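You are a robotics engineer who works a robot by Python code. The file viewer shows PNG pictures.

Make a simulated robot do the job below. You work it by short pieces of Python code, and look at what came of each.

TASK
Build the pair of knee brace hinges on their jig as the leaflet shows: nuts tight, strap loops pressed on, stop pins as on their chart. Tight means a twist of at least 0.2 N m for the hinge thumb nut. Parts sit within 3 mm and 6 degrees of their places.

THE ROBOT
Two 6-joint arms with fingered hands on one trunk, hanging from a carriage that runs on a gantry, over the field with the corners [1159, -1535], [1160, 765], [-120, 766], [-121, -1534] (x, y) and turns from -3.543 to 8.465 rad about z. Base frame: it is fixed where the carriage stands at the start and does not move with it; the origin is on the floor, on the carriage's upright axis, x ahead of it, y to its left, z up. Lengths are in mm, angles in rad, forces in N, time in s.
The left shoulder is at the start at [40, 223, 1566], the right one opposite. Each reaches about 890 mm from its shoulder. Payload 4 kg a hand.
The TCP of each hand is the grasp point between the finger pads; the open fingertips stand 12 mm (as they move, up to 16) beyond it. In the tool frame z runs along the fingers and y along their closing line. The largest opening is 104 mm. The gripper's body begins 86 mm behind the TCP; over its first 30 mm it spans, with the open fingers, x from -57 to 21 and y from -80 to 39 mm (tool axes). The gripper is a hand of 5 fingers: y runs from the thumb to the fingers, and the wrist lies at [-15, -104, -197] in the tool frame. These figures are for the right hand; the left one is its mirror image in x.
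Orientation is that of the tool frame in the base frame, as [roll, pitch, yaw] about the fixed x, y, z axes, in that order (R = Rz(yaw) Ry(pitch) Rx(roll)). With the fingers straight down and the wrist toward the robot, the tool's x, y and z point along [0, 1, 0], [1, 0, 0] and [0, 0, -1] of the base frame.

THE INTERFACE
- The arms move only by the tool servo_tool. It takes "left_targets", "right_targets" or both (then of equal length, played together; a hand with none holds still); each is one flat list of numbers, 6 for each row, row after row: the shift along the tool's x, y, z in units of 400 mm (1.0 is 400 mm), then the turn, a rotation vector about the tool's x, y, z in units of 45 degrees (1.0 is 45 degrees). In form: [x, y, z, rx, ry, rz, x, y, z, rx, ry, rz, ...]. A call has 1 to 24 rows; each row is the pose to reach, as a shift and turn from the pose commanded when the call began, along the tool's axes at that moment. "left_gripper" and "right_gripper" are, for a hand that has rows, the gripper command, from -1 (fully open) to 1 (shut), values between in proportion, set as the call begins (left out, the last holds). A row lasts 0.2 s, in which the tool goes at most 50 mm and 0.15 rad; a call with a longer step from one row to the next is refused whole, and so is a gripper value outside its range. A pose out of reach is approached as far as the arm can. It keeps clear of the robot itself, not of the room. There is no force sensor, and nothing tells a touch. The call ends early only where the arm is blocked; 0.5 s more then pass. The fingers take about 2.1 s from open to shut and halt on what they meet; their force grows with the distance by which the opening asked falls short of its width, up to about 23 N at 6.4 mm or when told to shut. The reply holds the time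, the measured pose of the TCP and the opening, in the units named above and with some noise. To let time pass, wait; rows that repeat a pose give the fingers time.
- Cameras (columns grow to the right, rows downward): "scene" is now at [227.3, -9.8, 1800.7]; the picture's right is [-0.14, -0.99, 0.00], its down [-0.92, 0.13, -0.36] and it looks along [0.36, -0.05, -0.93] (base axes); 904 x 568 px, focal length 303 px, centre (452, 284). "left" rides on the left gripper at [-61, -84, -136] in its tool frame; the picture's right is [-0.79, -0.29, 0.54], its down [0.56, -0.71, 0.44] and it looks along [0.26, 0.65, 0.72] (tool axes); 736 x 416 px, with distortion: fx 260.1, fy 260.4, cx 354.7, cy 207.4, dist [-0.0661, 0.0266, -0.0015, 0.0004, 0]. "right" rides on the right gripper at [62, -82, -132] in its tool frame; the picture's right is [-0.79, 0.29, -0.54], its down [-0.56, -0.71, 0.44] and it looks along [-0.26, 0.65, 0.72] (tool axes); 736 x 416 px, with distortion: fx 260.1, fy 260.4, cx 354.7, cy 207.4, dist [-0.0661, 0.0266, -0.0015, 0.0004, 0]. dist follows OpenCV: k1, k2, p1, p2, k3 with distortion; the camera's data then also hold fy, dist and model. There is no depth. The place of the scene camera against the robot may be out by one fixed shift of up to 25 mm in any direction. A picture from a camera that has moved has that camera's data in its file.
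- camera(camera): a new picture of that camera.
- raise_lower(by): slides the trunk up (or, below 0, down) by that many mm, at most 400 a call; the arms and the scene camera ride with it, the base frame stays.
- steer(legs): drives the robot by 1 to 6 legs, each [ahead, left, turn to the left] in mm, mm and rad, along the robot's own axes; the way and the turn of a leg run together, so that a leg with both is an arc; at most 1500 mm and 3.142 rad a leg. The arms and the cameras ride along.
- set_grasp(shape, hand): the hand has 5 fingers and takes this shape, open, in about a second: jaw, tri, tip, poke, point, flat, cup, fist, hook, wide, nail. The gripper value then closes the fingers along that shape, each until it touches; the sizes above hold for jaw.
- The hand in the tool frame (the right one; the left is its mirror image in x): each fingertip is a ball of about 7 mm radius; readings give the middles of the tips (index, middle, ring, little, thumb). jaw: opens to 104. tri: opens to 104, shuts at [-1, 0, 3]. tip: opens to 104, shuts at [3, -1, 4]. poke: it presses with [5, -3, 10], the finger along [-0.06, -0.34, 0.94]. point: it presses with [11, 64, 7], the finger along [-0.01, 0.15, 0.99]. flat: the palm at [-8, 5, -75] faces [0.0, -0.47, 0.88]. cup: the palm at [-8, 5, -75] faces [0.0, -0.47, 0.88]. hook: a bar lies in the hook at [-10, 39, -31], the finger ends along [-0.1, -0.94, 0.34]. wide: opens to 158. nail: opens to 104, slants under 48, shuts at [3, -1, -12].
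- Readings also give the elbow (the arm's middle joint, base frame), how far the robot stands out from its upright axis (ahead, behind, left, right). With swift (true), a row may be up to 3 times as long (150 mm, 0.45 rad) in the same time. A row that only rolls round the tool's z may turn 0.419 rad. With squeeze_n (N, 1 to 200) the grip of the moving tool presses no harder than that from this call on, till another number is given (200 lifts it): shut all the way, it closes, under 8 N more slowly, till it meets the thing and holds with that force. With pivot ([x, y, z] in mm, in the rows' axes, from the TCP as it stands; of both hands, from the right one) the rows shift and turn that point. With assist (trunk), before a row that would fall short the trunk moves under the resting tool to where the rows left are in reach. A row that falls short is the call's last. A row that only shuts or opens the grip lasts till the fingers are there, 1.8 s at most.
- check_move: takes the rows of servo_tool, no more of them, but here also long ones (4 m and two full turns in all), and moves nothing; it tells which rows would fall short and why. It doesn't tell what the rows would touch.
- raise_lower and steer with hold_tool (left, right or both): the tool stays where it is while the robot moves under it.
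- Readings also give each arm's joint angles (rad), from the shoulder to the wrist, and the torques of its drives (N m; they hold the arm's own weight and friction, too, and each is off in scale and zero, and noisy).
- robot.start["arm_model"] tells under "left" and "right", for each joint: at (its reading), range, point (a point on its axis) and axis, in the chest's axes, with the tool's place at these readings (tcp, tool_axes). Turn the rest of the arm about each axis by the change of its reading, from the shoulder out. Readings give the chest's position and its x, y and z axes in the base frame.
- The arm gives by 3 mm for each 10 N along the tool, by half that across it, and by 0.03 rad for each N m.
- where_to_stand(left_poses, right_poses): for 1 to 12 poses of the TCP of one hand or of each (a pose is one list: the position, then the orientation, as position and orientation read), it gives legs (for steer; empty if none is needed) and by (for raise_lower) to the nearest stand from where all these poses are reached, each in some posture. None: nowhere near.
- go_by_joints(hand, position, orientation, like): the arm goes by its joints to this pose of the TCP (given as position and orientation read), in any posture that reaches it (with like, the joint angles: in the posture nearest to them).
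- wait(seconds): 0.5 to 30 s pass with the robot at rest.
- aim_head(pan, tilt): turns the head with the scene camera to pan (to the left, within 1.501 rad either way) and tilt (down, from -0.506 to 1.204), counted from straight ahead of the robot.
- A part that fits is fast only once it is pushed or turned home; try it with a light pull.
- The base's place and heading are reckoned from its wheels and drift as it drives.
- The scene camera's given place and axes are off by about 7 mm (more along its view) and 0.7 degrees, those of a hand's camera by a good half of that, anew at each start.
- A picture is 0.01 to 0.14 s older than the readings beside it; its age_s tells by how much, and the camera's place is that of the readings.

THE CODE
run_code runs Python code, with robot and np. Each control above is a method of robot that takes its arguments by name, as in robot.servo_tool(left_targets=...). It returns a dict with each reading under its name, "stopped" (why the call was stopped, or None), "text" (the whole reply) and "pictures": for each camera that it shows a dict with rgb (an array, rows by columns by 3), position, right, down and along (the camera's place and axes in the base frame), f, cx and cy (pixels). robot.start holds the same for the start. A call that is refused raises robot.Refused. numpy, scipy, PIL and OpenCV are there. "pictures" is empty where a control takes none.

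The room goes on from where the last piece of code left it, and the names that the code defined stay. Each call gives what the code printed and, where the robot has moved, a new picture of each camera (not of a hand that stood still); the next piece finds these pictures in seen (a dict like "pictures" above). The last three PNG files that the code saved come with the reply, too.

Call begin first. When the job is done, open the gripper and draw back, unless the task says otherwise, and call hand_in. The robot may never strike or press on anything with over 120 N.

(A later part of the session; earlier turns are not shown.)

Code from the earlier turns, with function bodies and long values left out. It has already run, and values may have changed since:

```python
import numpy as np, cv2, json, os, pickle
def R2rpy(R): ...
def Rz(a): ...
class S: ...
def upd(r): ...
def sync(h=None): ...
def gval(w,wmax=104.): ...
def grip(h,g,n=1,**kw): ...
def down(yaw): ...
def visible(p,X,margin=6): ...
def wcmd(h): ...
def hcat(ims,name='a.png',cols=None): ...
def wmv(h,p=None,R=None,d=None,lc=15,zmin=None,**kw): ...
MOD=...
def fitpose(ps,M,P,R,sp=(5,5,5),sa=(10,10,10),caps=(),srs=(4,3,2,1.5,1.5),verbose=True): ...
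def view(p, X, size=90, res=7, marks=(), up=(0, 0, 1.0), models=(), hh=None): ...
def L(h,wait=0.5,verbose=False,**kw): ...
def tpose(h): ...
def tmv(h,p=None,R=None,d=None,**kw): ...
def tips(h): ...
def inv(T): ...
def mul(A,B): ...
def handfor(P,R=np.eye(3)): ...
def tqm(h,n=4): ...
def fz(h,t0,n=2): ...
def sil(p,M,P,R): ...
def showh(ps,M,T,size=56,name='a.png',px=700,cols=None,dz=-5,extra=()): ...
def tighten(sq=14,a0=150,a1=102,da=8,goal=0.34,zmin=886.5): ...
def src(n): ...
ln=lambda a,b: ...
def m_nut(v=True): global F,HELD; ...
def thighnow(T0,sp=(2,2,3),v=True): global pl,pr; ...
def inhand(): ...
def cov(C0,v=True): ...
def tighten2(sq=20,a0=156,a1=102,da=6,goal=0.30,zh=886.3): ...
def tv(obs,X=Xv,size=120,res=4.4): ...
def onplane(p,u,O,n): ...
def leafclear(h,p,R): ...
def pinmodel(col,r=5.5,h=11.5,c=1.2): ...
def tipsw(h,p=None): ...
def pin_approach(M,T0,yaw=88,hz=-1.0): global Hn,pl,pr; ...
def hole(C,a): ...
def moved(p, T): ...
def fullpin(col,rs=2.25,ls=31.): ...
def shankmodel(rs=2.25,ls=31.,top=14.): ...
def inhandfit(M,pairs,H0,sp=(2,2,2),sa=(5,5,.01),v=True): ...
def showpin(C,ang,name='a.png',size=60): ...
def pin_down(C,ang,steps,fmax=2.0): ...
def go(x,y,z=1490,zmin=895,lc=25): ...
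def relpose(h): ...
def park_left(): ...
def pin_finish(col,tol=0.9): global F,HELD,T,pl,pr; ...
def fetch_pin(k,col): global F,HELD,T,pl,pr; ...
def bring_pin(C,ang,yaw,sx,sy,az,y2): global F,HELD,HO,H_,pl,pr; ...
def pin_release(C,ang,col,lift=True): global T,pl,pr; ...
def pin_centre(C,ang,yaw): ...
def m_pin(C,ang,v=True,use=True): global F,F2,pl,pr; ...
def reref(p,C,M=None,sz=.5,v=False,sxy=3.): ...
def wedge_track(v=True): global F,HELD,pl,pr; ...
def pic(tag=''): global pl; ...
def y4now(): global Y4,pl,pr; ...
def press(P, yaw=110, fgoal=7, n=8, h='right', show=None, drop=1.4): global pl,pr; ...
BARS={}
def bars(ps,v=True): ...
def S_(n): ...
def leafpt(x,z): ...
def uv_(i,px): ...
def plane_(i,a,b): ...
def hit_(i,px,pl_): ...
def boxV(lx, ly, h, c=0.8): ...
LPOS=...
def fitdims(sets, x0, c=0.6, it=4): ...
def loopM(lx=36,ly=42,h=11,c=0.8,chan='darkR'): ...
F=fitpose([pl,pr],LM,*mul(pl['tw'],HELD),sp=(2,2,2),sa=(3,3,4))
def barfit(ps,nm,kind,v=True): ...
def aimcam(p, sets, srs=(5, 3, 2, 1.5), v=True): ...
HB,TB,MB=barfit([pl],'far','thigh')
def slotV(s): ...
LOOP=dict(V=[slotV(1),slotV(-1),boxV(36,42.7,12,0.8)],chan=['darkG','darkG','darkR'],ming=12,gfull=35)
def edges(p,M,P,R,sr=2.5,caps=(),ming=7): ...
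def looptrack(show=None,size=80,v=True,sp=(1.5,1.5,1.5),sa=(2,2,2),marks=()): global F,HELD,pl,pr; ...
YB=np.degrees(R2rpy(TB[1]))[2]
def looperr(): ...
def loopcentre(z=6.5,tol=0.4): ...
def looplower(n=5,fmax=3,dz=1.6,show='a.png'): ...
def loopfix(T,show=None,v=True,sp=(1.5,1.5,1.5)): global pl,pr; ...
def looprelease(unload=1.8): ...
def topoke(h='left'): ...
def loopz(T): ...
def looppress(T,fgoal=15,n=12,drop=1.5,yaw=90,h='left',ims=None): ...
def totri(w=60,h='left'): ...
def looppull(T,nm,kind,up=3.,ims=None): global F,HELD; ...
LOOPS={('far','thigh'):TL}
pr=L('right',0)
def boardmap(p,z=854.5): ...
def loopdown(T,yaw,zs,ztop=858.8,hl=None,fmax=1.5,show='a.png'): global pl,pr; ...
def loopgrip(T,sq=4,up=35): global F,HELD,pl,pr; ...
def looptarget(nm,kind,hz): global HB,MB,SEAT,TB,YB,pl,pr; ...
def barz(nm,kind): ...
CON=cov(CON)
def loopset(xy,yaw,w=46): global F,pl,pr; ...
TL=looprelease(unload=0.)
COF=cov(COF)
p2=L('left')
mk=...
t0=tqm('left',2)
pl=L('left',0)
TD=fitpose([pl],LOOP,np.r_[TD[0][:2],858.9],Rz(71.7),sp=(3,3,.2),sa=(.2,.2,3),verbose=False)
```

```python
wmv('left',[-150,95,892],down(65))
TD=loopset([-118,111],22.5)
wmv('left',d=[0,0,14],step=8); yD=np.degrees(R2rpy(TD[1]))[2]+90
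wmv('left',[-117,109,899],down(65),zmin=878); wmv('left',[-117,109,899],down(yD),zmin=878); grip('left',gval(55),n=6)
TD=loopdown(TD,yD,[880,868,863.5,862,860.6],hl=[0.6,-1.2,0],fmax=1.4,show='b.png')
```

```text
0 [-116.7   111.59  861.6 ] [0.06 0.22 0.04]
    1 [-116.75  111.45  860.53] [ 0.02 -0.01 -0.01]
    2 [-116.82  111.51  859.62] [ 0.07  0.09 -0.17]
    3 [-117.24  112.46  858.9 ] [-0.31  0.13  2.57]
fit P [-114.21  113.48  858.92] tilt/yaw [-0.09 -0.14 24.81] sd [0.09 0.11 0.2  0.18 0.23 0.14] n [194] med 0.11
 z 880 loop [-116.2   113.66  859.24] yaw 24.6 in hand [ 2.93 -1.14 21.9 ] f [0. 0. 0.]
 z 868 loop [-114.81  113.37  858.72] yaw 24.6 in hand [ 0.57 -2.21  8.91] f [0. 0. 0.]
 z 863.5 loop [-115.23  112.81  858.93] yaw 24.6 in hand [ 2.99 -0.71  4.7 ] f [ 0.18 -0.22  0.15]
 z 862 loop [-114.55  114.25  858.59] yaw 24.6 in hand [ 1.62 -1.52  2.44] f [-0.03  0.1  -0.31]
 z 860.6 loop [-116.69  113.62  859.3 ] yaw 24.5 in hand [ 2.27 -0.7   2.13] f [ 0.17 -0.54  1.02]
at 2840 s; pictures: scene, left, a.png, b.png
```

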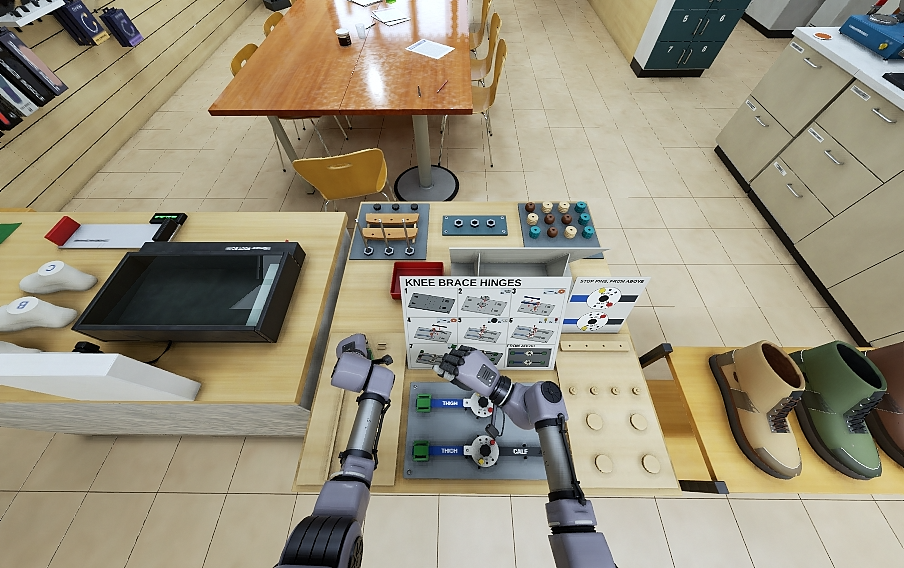

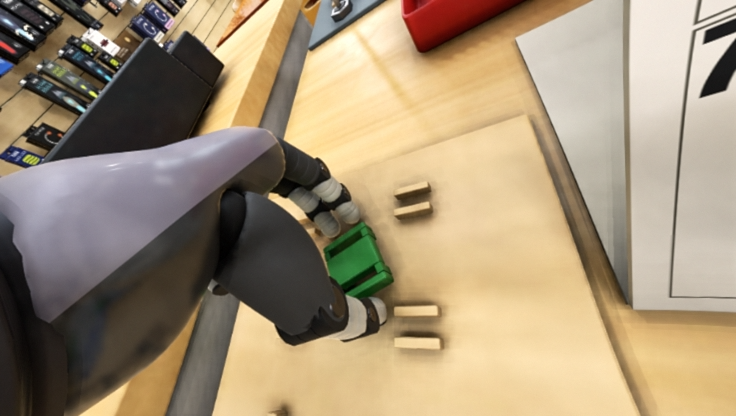

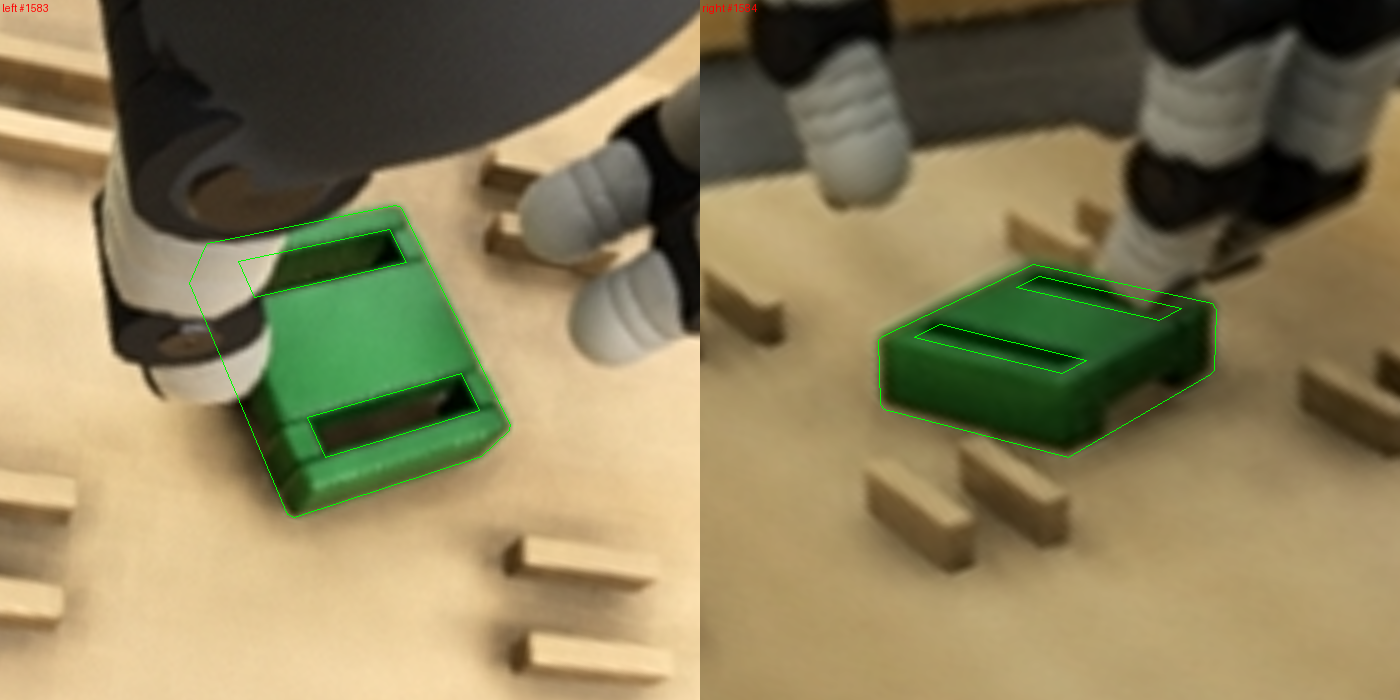

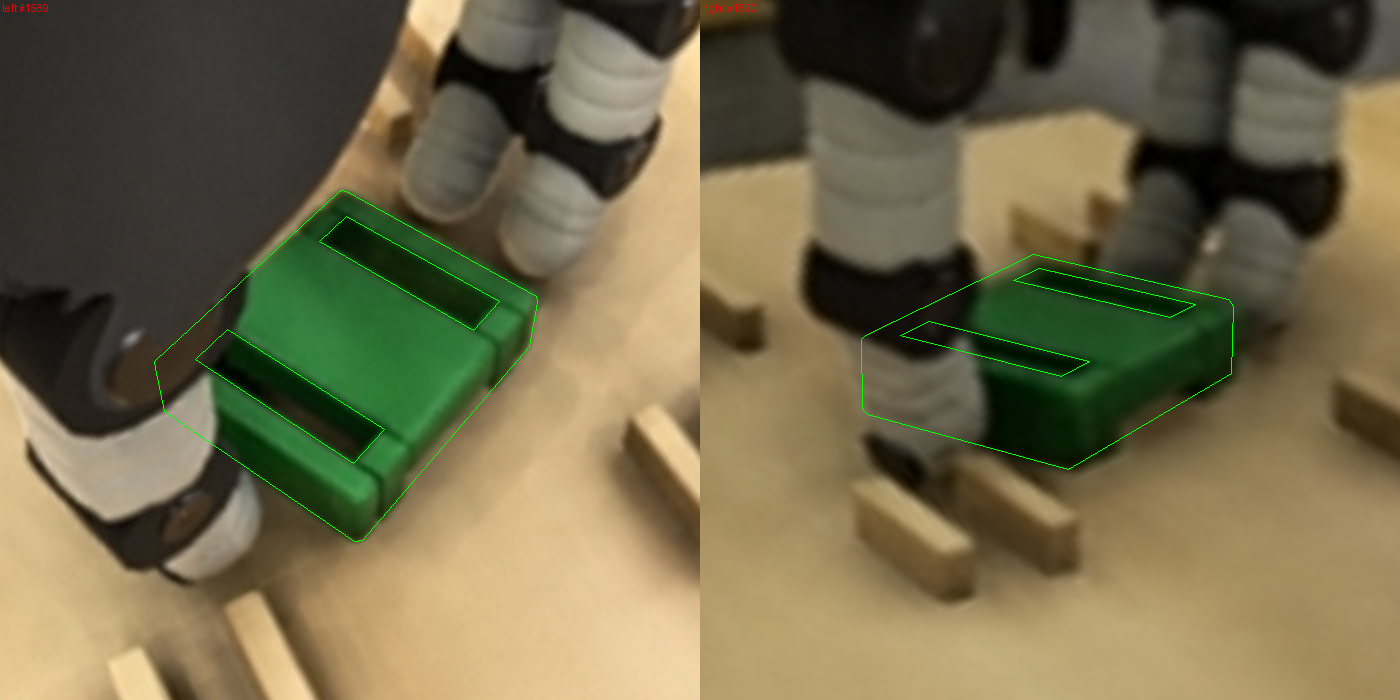

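```python
loopgrip(TD,sq=4,up=40)
```

```text
width 40.2 [[-8.3, 26.0, 3.7], [10.4, 25.8, 4.1], [-0.4, -29.0, 3.1]]
 held [ 2.35 -0.18  2.07] [0.67 0.24 0.11]
 held [ 2.19 -0.54  1.49] [-0.31  0.06  0.33] width 40.1
at 2845 s; pictures: scene, left, a.png
```

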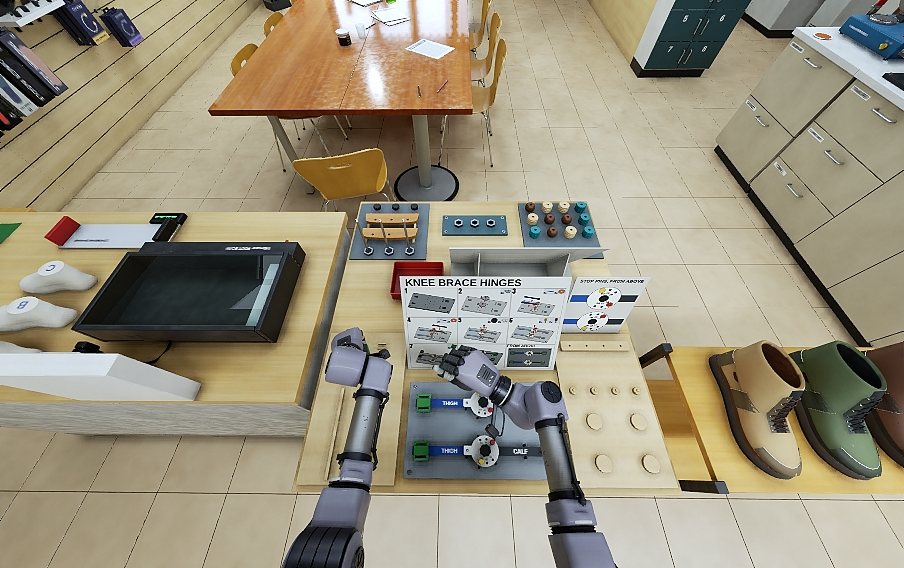

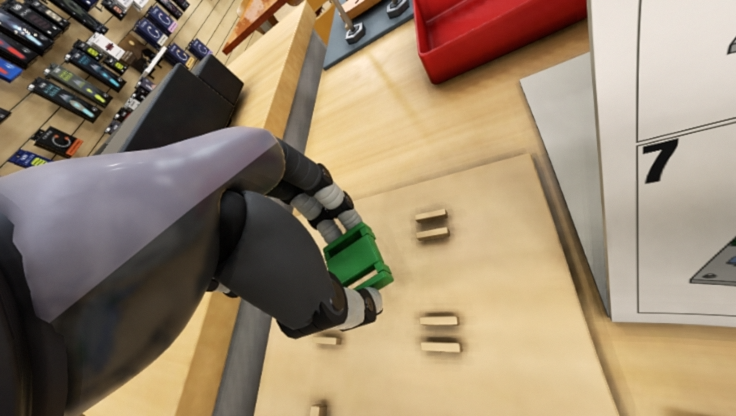

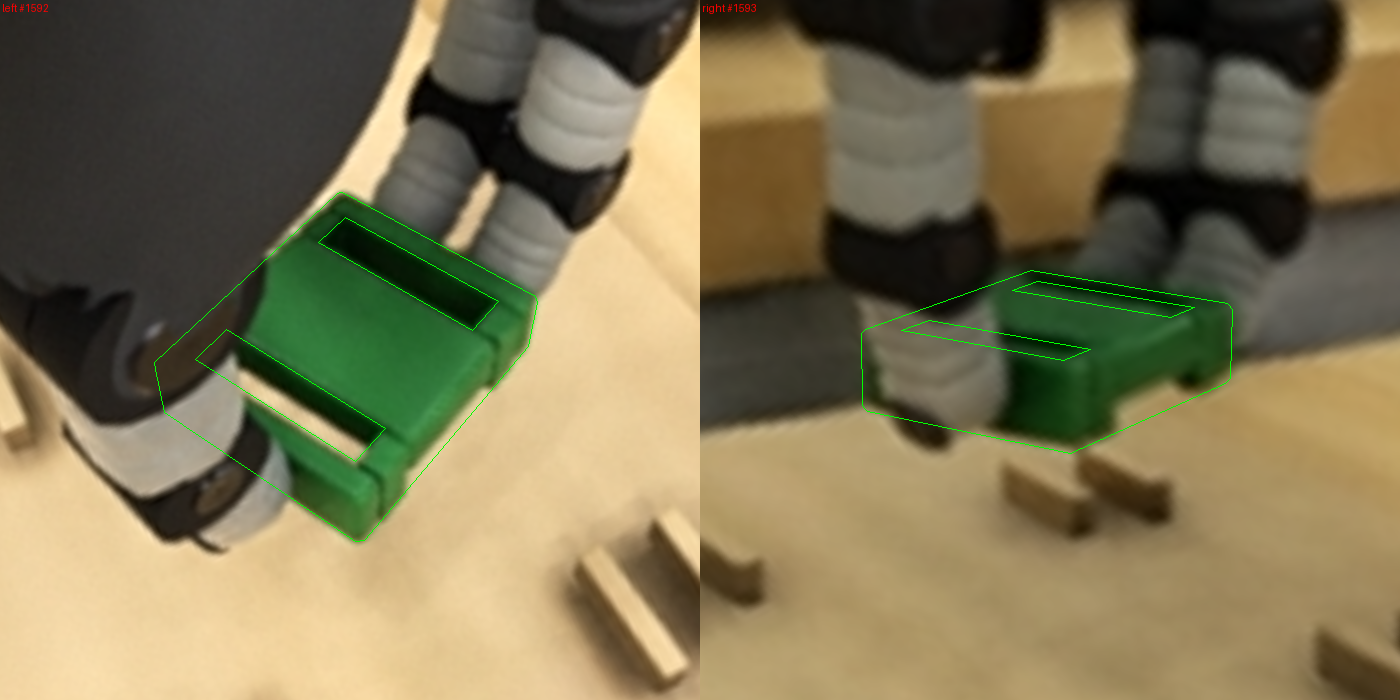

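```python
wmv('left',[-105,10,950],down(90),zmin=885); go(608,-550)
BARS[('near','calf')]=(BARS[('near','calf')][0],Rz(0.2))
looptarget('near','calf',915)
```

```text
stand [ 609.48 -548.25 1491.23] hd 89.78
  reloc right n 84 med 0.08 dp [-0.77  0.91 -0.35] [-0.12 -0.07  0.08]
  reloc left n 67 med 0.05 dp [ 0.44  1.06 -0.38] [ 0.18 -0.01  0.05]
  WB yaw 0.01 shift at the jig [-1.06  0.74  0.57] chest [ 609.85 -547.06 1490.87]
 bar near calf hole [ 357.4  -126.73  868.43] rpy [ 0.01 -0.   -0.93] n [46]
 bar near calf hole [ 357.42 -126.7   868.87] rpy [-0.01 -0.11 -0.87] n [46, 36]
  lm 57 85
at 2852 s; pictures: scene, right, left, a.png
```

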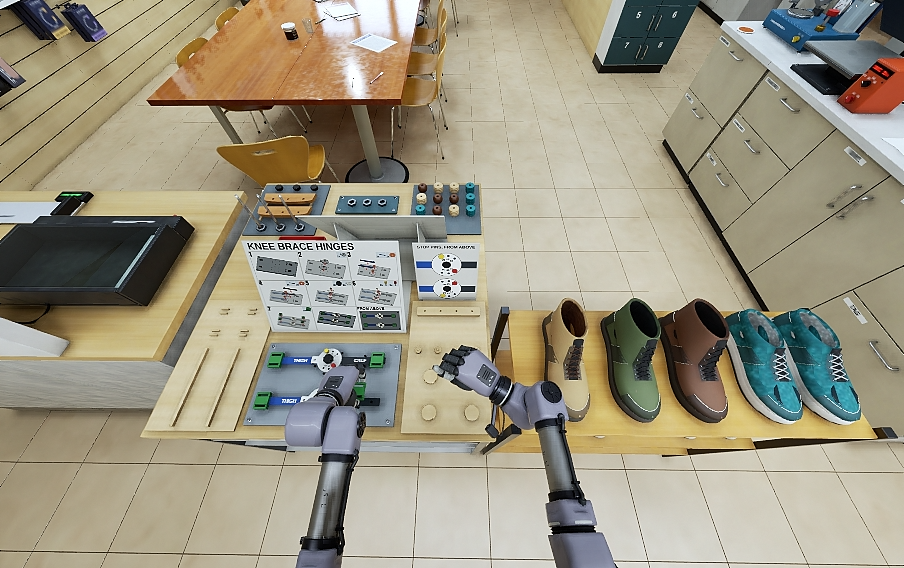

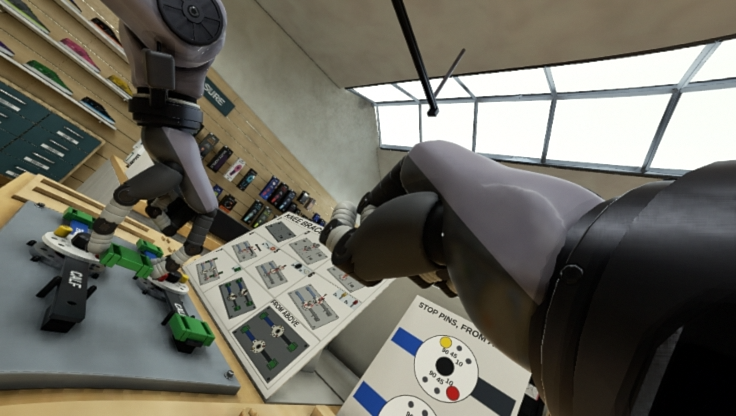

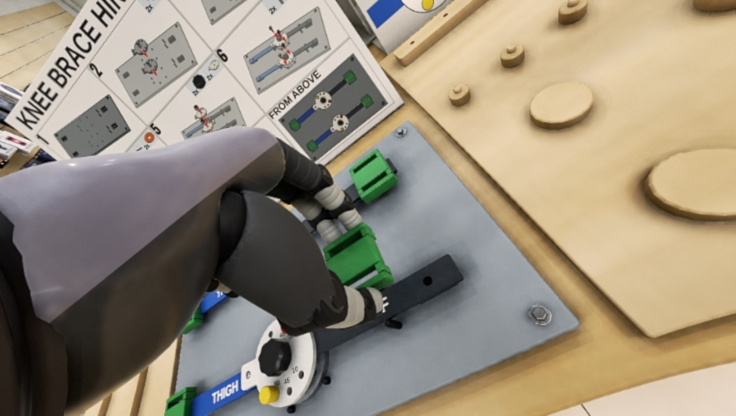

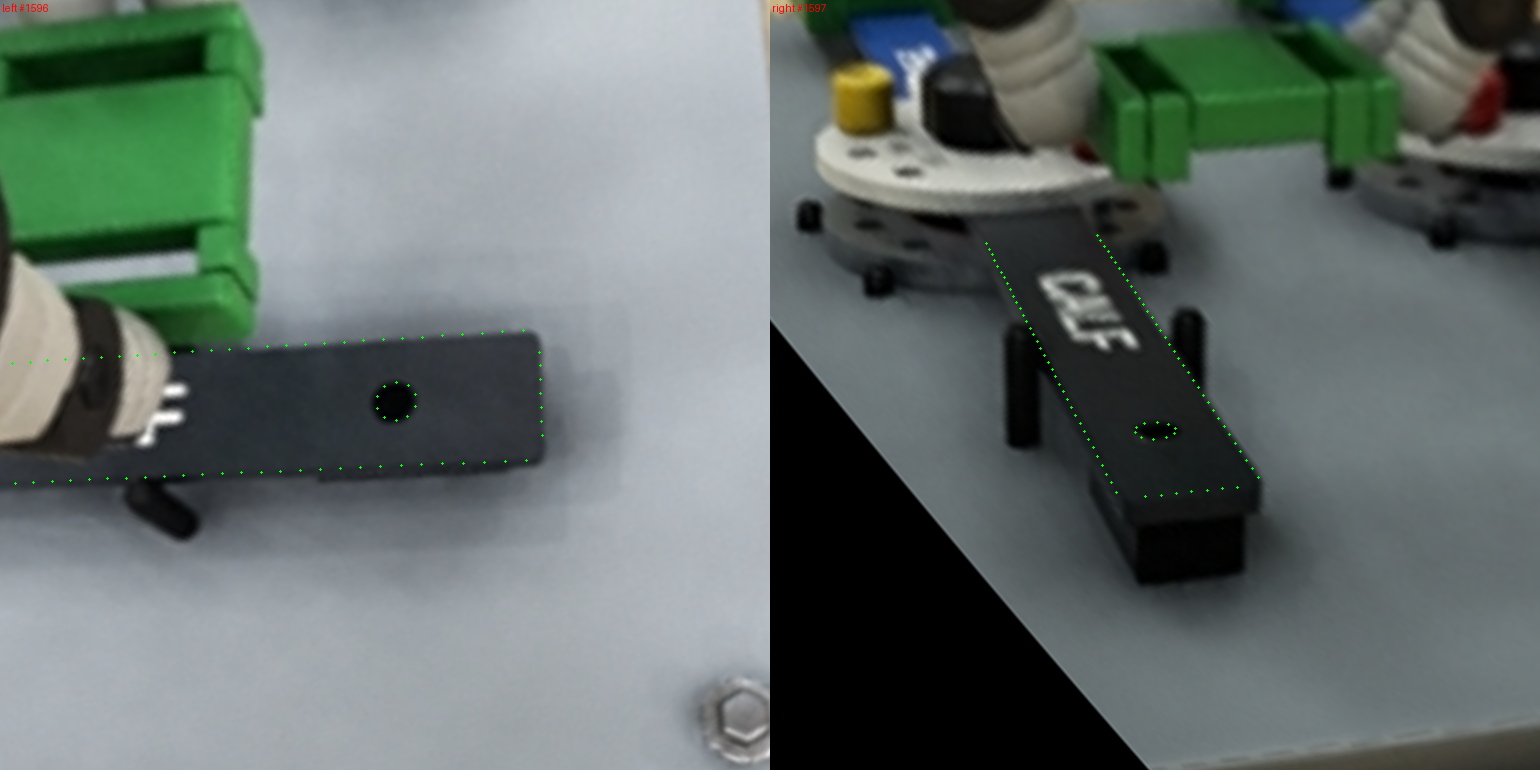

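```python
SEAT=np.r_[HB[:2]+[-0.1,0],868.5+8.7]
tmv('left',*handfor(SEAT+[0,0,16],Rz(YB)),step=12); looptrack(sp=(2,2,2),sa=(4,4,4))
tmv('left',*handfor(SEAT+[0,0,9],Rz(YB)),step=6); looptrack()
ok=loopcentre(z=6,tol=0.5)
if ok: t0=looplower(n=5,fmax=2.5,dz=1.5)
else: showh([pl,pr],LOOP,F,size=80)
```

```text
loop [ 358.12 -128.24  893.79] [-0.42  1.16 -0.48] held [ 1.71 -1.33  0.73] lm 59 85 n [160, 34] w 38.3
  loop [ 356.28 -126.36  886.29] [ 0.65 -0.76 -1.2 ] held [ 1.92 -1.    1.28] lm 58 85 n [154, 35] w 38.3
  loop [ 358.05 -126.58  884.4 ] [-0.59  0.88 -0.9 ] held [ 1.51 -1.65  0.21] lm 56 84 n [162, 44] w 38.3
   centre 0 err [ 0.6  -0.03]
   centre 1 err [0.5  0.11]
  centred True [0.64 0.19 5.92] [-0.46  0.8  -0.06]
    0 loop-seat [0.71 0.24 4.8 ] [-0.43  0.88 -0.03] held z 0.6 f [ 0.49 -0.97  1.74]
   centre 0 err [0.57 0.18]
   centre 1 err [-0.52  0.97]
   centre 2 err [-0.25  0.81]
   centre 3 err [-0.16 -0.09]
    1 loop-seat [0.23 0.07 3.6 ] [-0.86  1.12  0.1 ] held z -0.2 f [-0.35  0.41 -0.55]
    2 loop-seat [0.2  0.09 1.39] [-0.69  0.73  0.08] held z 0.0 f [ 0.24  0.04 -0.15]
    3 loop-seat [0.16 0.56 0.41] [-0.17 -0.52 -0.14] held z 0.4 f [-0.1  -0.01 -0.71]
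    4 loop-seat [0.23 0.67 0.21] [-0.73 -0.55 -0.15] held z -0.0 f [ 0.64 -1.22  3.3 ]
at 2875 s; pictures: scene, left, a.png
```

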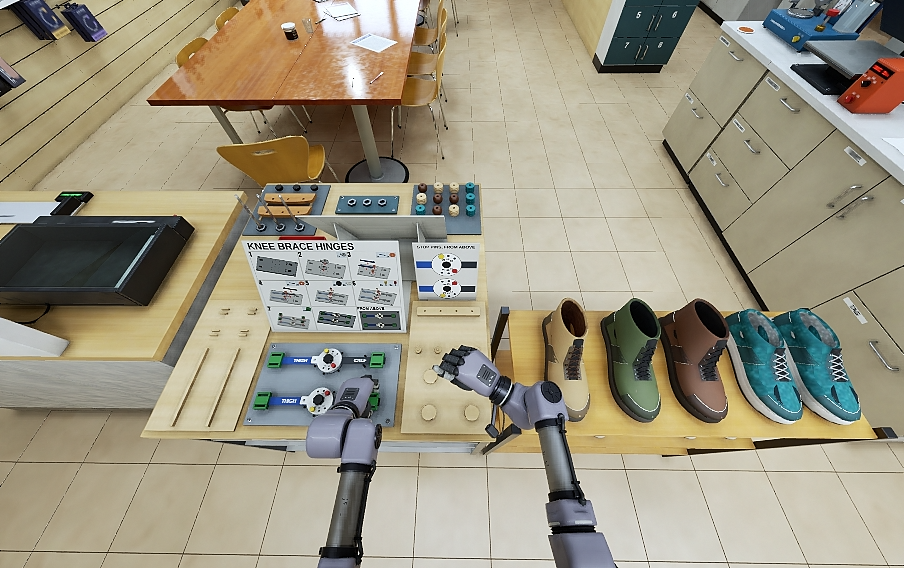

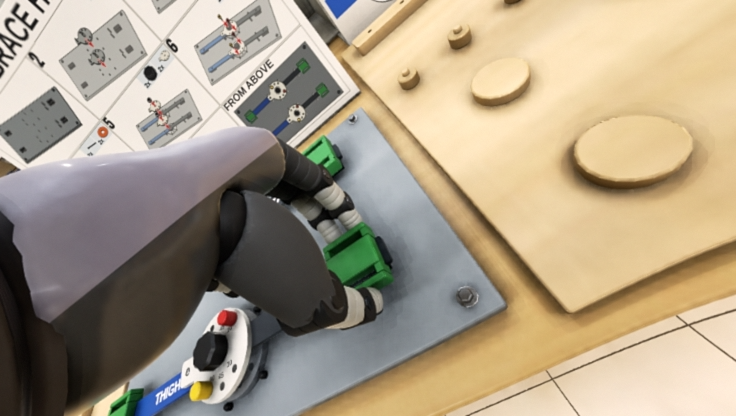

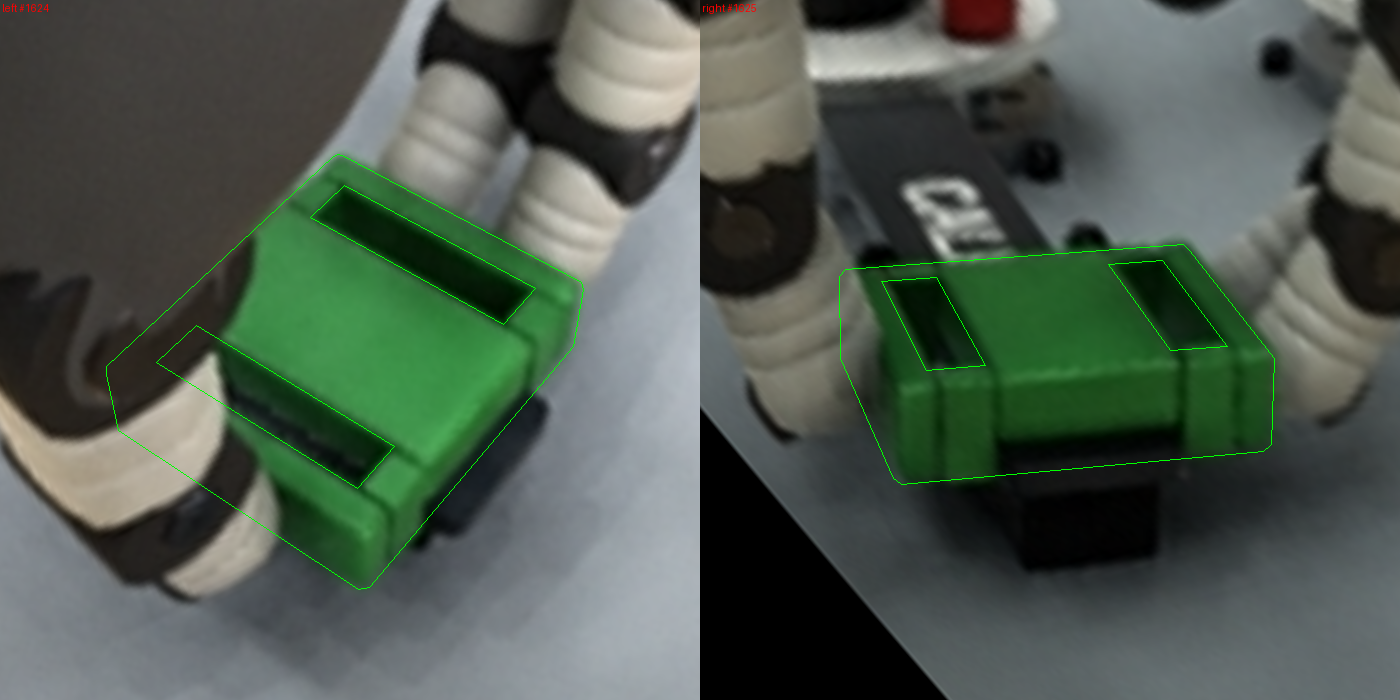

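```python
TL=looprelease(unload=1.2)
wmv('left',d=[0,0,22],step=12); topoke()
ims=[]; looppress(TL,fgoal=15.5,n=12,ims=ims); hcat(ims,'b.png'); TL=loopfix(TL)
```

```text
open 61.4
  loop-seat [0.1  0.81 0.3 ] [-0.43 -0.76 -1.02] lm 58 83 n [219, 131]
    before z 0.34
    0 tip-top [ 0.49 -0.12  1.57] force [-0.12  0.3  -0.56] loop z 0.40 [-0.32 -1.06]
    1 tip-top [ 1.24 -4.64  2.38] force [ 0.31 -1.16  1.26] loop z 0.43 [-0.34 -0.93]
    2 tip-top [1.52 0.8  0.03] force [ 0.76 -1.13  4.15] loop z 0.40 [-0.2  -0.93]
    3 tip-top [1.82 0.99 1.37] force [ 1.54 -1.03  7.69] loop z 0.41 [-0.3  -0.93]
    4 tip-top [ 0.91 -0.35  0.6 ] force [ 1.09 -1.21  7.97] loop z 0.50 [-0.12 -0.87]
    5 tip-top [-0.03 -0.32  1.02] force [ 0.39 -2.38 12.63] loop z 0.50 [-0.2 -0.8]
    6 tip-top [-0.61 -1.57 -0.25] force [ 1.05 -7.57 19.22] loop z 0.44 [-0.32 -0.81]
    after z 0.42
  loop-seat [-0.37  2.32  0.08] [-0.02 -0.81 -0.07] lm 60 83 n [176, 131]
at 2901 s; pictures: scene, left, a.png, b.png
```

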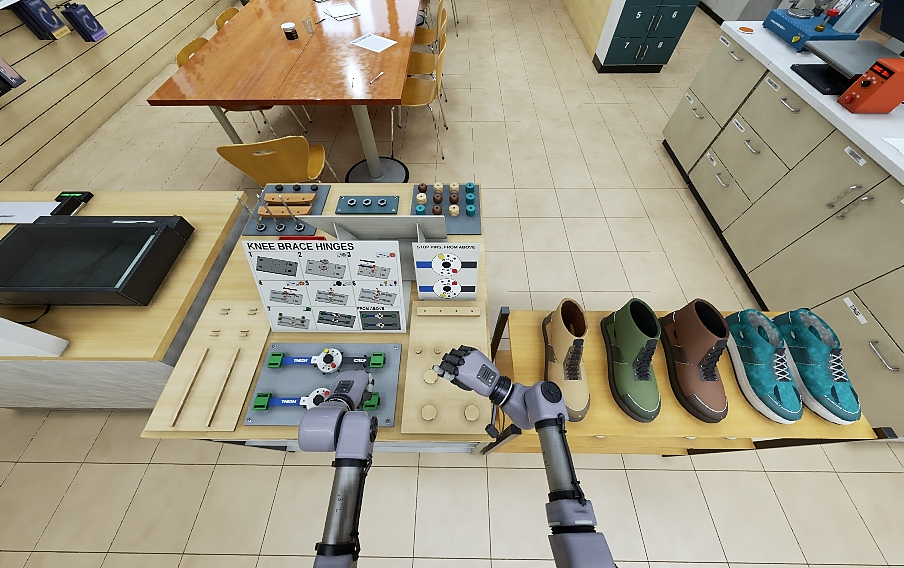

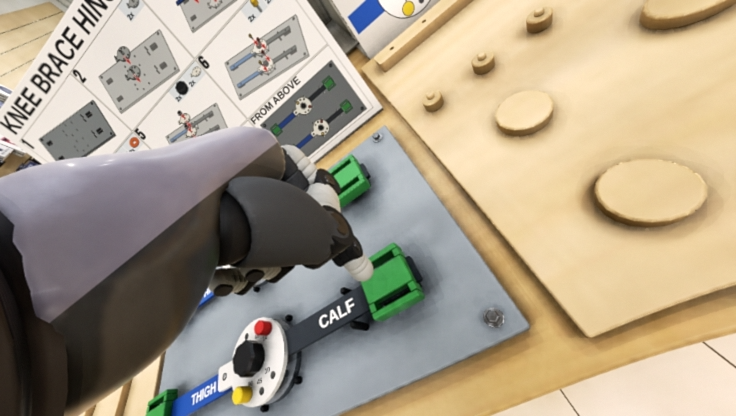

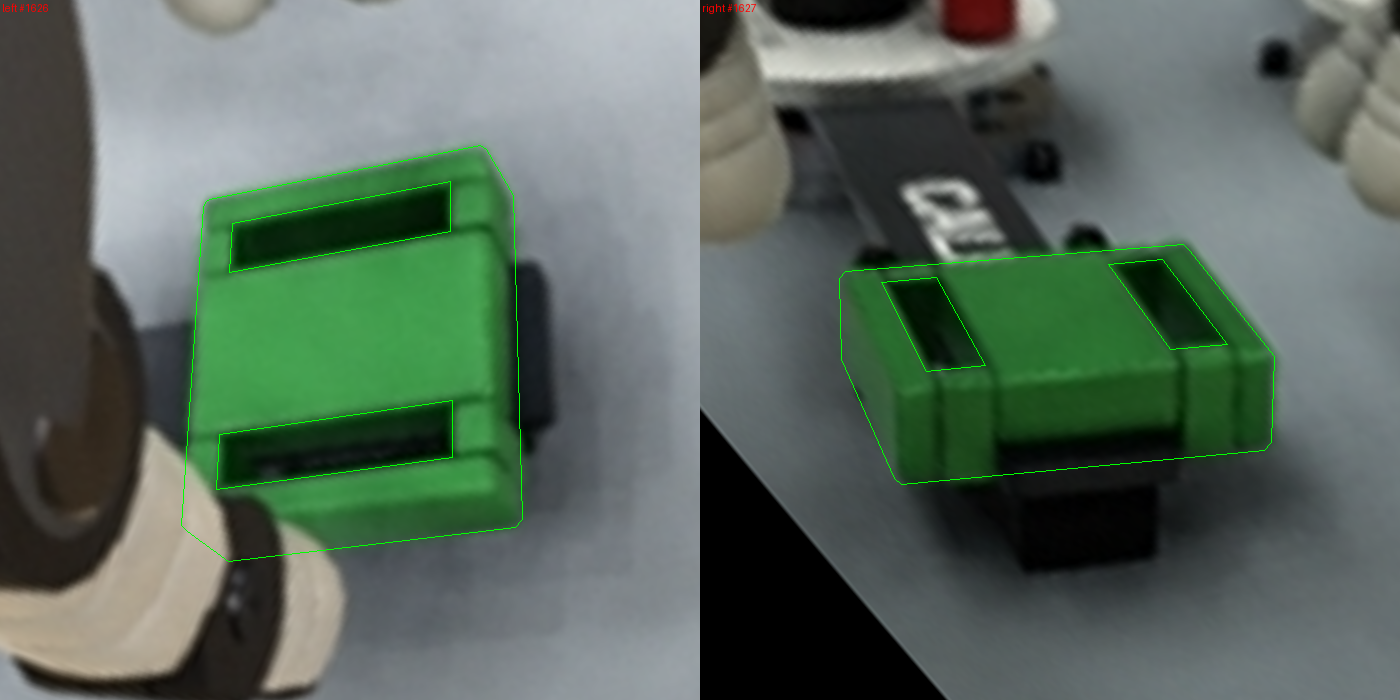

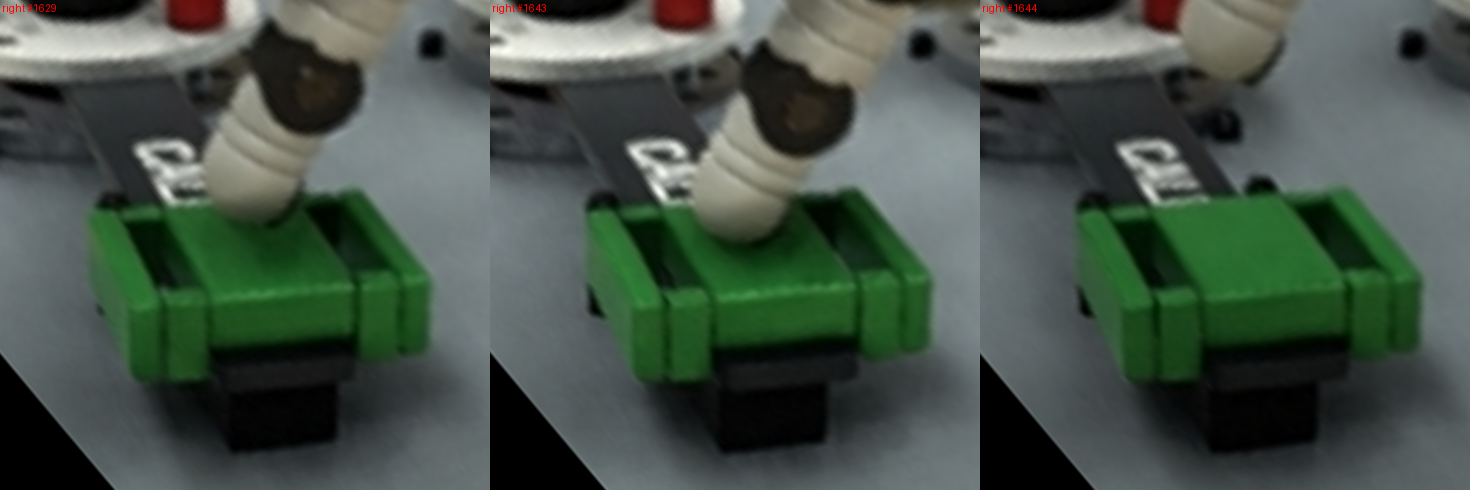

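```python
print(tips('left')); wmv('left',d=[0,0,18],step=12); totri(); print(tips('left'),S.r['left_width'])
T_=tips('left')
if T_[4][1]<-30 and T_[0][1]>30 and T_[1][1]>30:
    ims=[]; looppull(TL,'near','calf',up=2.8,ims=ims); hcat(ims,'b.png')
```

```text
[[ -3.1 -11.1  -1.9]
 [ 10.8  -4.4 -46.8]
 [ 25.8  -7.7 -55.1]
 [ 41.6 -10.3 -62.1]
 [-14.1  29.3 -64. ]]
[[ -5.4 -12.8  -6.5]
 [  9.4  36.8   3.9]
 [ 25.8  -7.7 -55.1]
 [ 41.6 -10.3 -62.1]
 [-17.9  47.  -34.4]] 13.5
at 2910 s; pictures: scene, left
```

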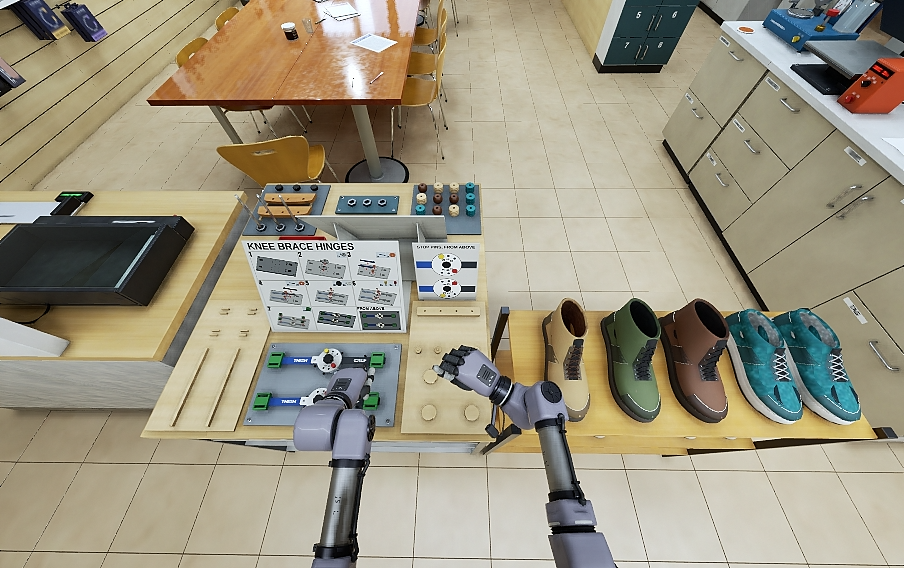

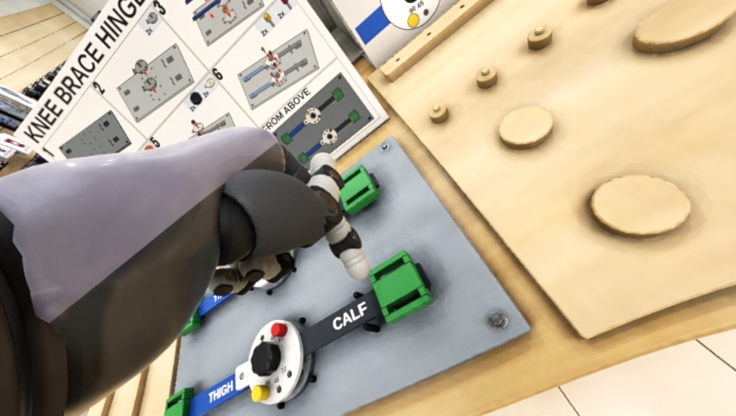

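```python
wmv('left',d=[-10,-10,40],step=15)
upd(robot.set_grasp(shape='flat',hand='left')); upd(robot.wait(seconds=1.5)); sync('left'); print(tips('left'))
pr=L('right',0); hcat([view(pr,tpose('left')[0]+[0,10,40],220,3.5)],'a.png')
```

```text
[[-14.7  96.4 -24.3]
 [ 10.5 106.3 -19.7]
 [ 35.2  94.8 -20.1]
 [ 58.6  74.6 -36.8]
 [-40.2  57.5 -46.7]]
at 2915 s; pictures: scene, left, a.png
```

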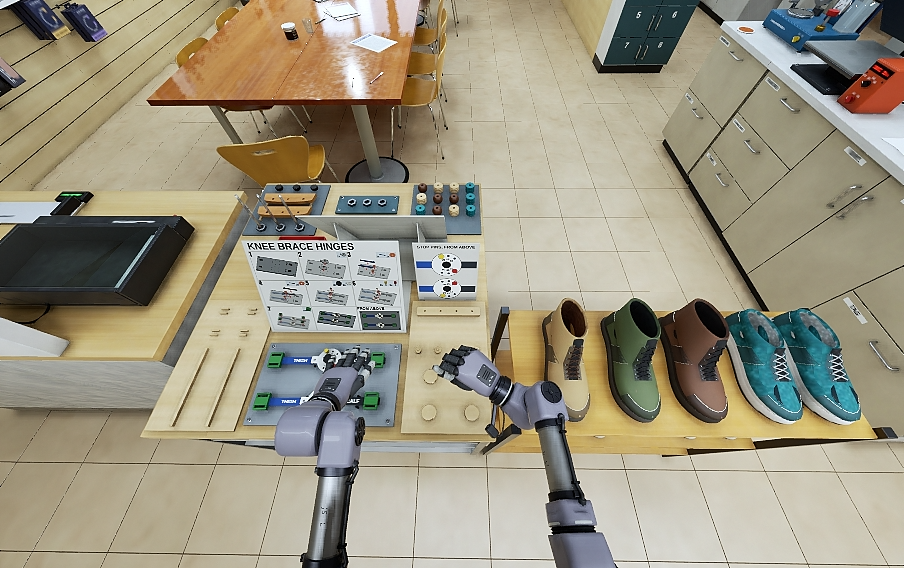

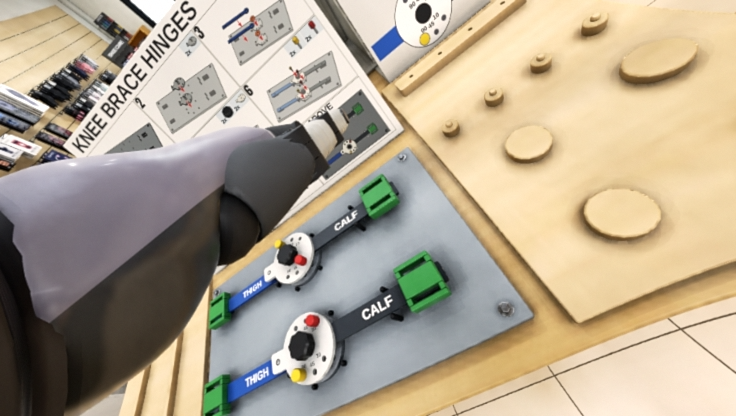

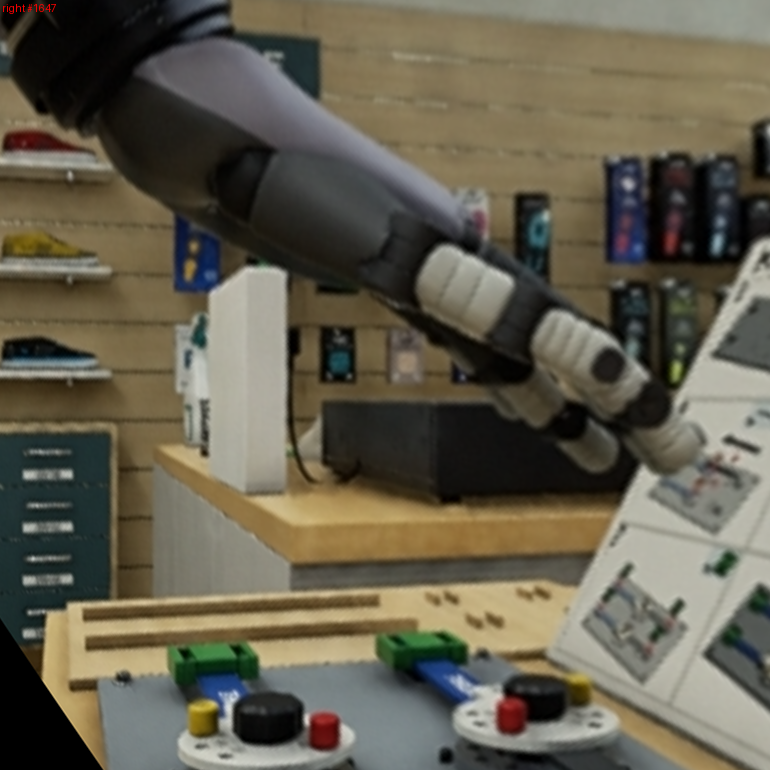

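```python
upd(robot.set_grasp(shape='jaw',hand='left')); upd(robot.wait(seconds=1.2)); sync('left'); print(tips('left'))
totri(); T_=tips('left'); print(T_,S.r['left_width'])
if T_[4][1]<-30 and T_[0][1]>30 and T_[1][1]>30:
    ims=[]; looppull(TL,'near','calf',up=2.8,ims=ims); hcat(ims,'b.png')
```

```text
[[-10.8  59.6   3.6]
 [ 10.2  59.2   3.7]
 [ 30.1  59.4  -0.1]
 [ 54.6  55.  -18.7]
 [  0.3 -59.4   2.5]]
[[ -9.8  37.3   3.9]
 [ 10.   36.9   4.4]
 [ 25.9  -7.1 -55.2]
 [ 42.  -10.5 -61.6]
 [  0.3 -38.3   3.5]] 59.5
   centre 0 err [-0.33  0.26]
   pull 0 loop [-0.3   2.11  0.08] bar at hole z 870.95 loop-bar 6.33 f [0. 0. 0.]
   pull 1 loop [-0.16  1.89  1.89] bar at hole z 873.17 loop-bar 5.92 f [-0.02 -0.17 -0.29]
   pull 2 loop [0.45 1.7  3.42] bar at hole z 874.38 loop-bar 6.24 f [-0.25 -0.08 -0.43]
   back [0.46 1.77 0.15] [ 0.12 -0.06  0.95]
at 2936 s; pictures: scene, left, b.png
```

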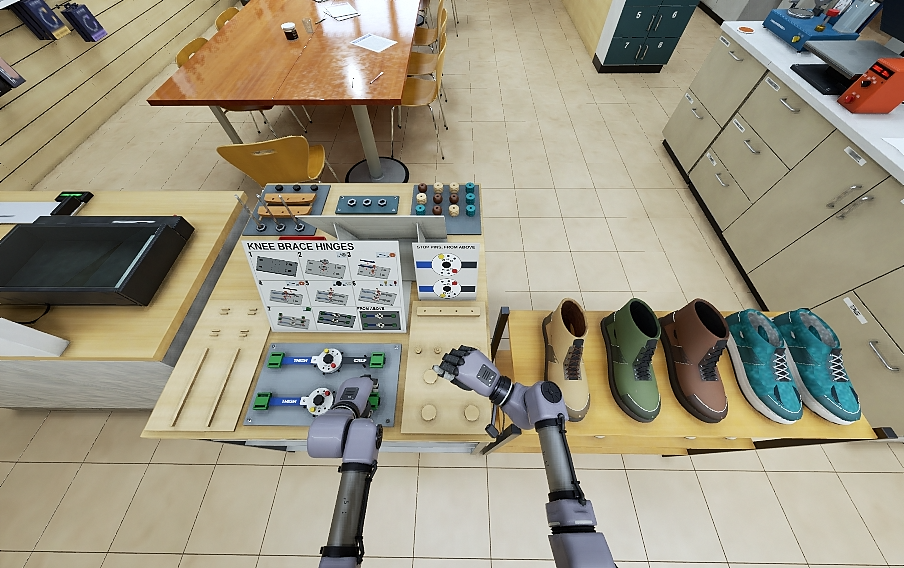

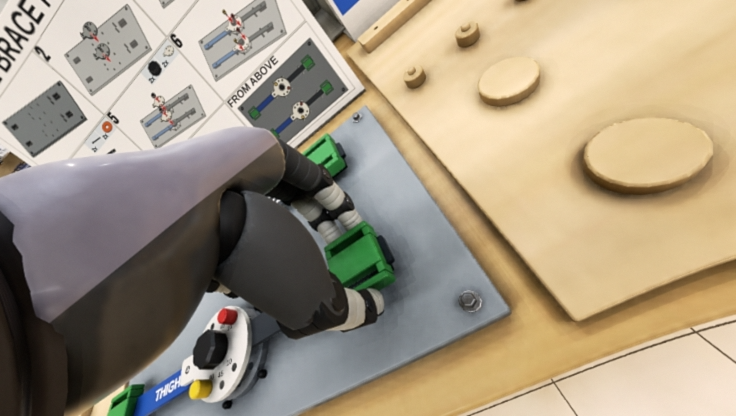

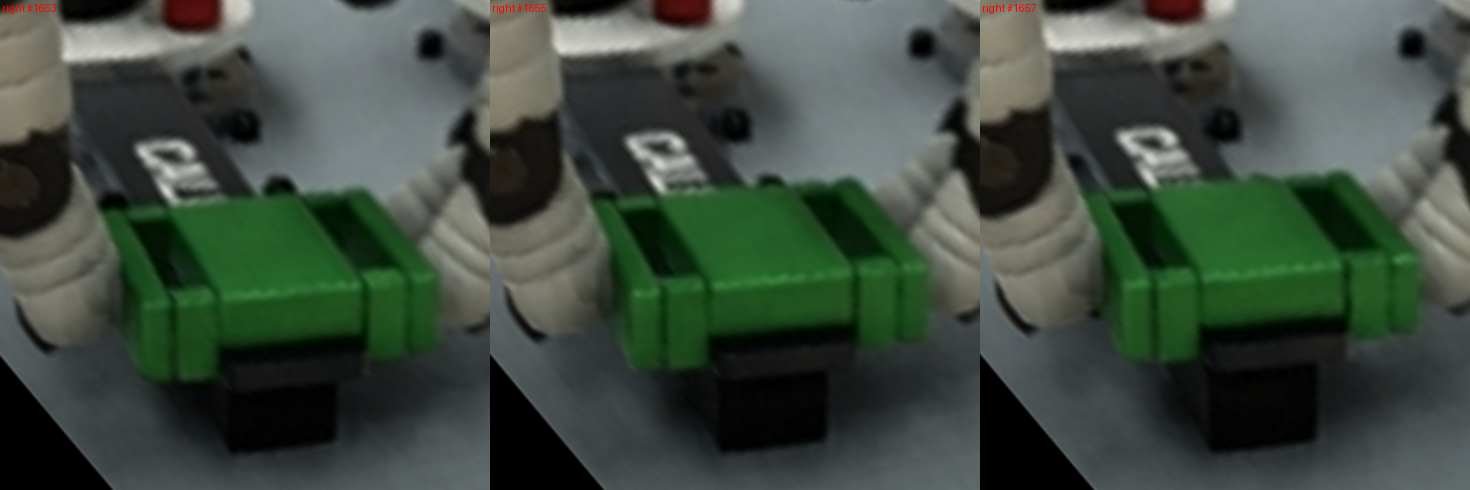

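```python
TL=looprelease(unload=0.); LOOPS[('near','calf')]=TL; print(TL[0])
wmv('left',[320,-100,950],down(90)); go(520,-520)
def survey(poses):
    ps=[]
    for P,y in poses: wmv('left',P,down(y),zmin=895); ps.append(L('left'))
    ps.append(L('right',0)); print('lm',[p['nlm'] for p in ps]); return ps
PS=survey([([170,-90,935],90),([165,15,935],90),([250,-60,950],80),([60,-50,960],80)])
def allfit(PS):
    global COF,CON
    out={}
    for nm in('far','near'):
        C=COF if nm=='far' else CON
        C=fitpose([p for p in PS if visible(p,C[0],30)],MOD['cover'],*C,sp=(1.5,1.5,1.5),sa=(1.5,1.5,2),srs=(3,2,1.5,1.5),verbose=False); print(nm,'cover',C[0],np.degrees(R2rpy(C[1])))
        if nm=='far': COF=C
        else: CON=C
        for kind in('thigh','calf'):
            T=LOOPS[(nm,kind)]; ps=[p for p in PS if visible(p,T[0],20)]
            T=fitpose(ps,LOOP,*T,sp=(2,3,1),sa=(2,2,3),verbose=False); LOOPS[(nm,kind)]=T; print('   ',kind,'loop',T[0],np.degrees(R2rpy(T[1])),'n',[len(edges(p,LOOP,*T,1.)[0]) for p in ps])
allfit(PS)
hcat([view(PS[0],CON[0],110,6.5,models=[(MOD['cover'],*CON)]),view(PS[1],COF[0],110,6.5,models=[(MOD['cover'],*COF)])],'b.png')
```

```text
open 59.7
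  loop-seat [0.47 1.89 0.15] [-0.41 -0.76 -0.22] lm 59 83 n [218, 123]
[ 357.79 -124.81  877.35]
stand [ 520.35 -521.28 1492.07] hd 89.96
  reloc right n 62 med 0.05 dp [ 0.5  -1.54  0.05] [-0.06 -0.   -0.15]
  reloc left n 61 med 0.05 dp [ 1.41 -0.16 -0.38] [ 0.09 -0.01 -0.  ]
  WB yaw -0.06 shift at the jig [-0.13  0.05  0.41] chest [ 520.68 -522.38 1491.91]
lm [46, 41, 59, 49, 62]
far cover [220.24 -14.02 872.4 ] [-0.03 -0.07 -1.05]
    thigh loop [ 61.62 -12.97 871.74] [-0.08 -1.28 -1.59] n [49]
    calf loop [358.03 -13.55 877.45] [-0.54  0.12 -0.43] n [246, 331, 222, 154]
near cover [ 219.88 -125.93  872.58] [-0.19 -0.01 -0.67]
    thigh loop [  62.37 -126.45  871.77] [ 1.08 -0.05  0.97] n [220, 69]
    calf loop [ 358.27 -124.75  876.58] [-0.01  0.04 -0.5 ] n [315, 347]
at 2951 s; pictures: scene, right, left, a.png, b.png
```

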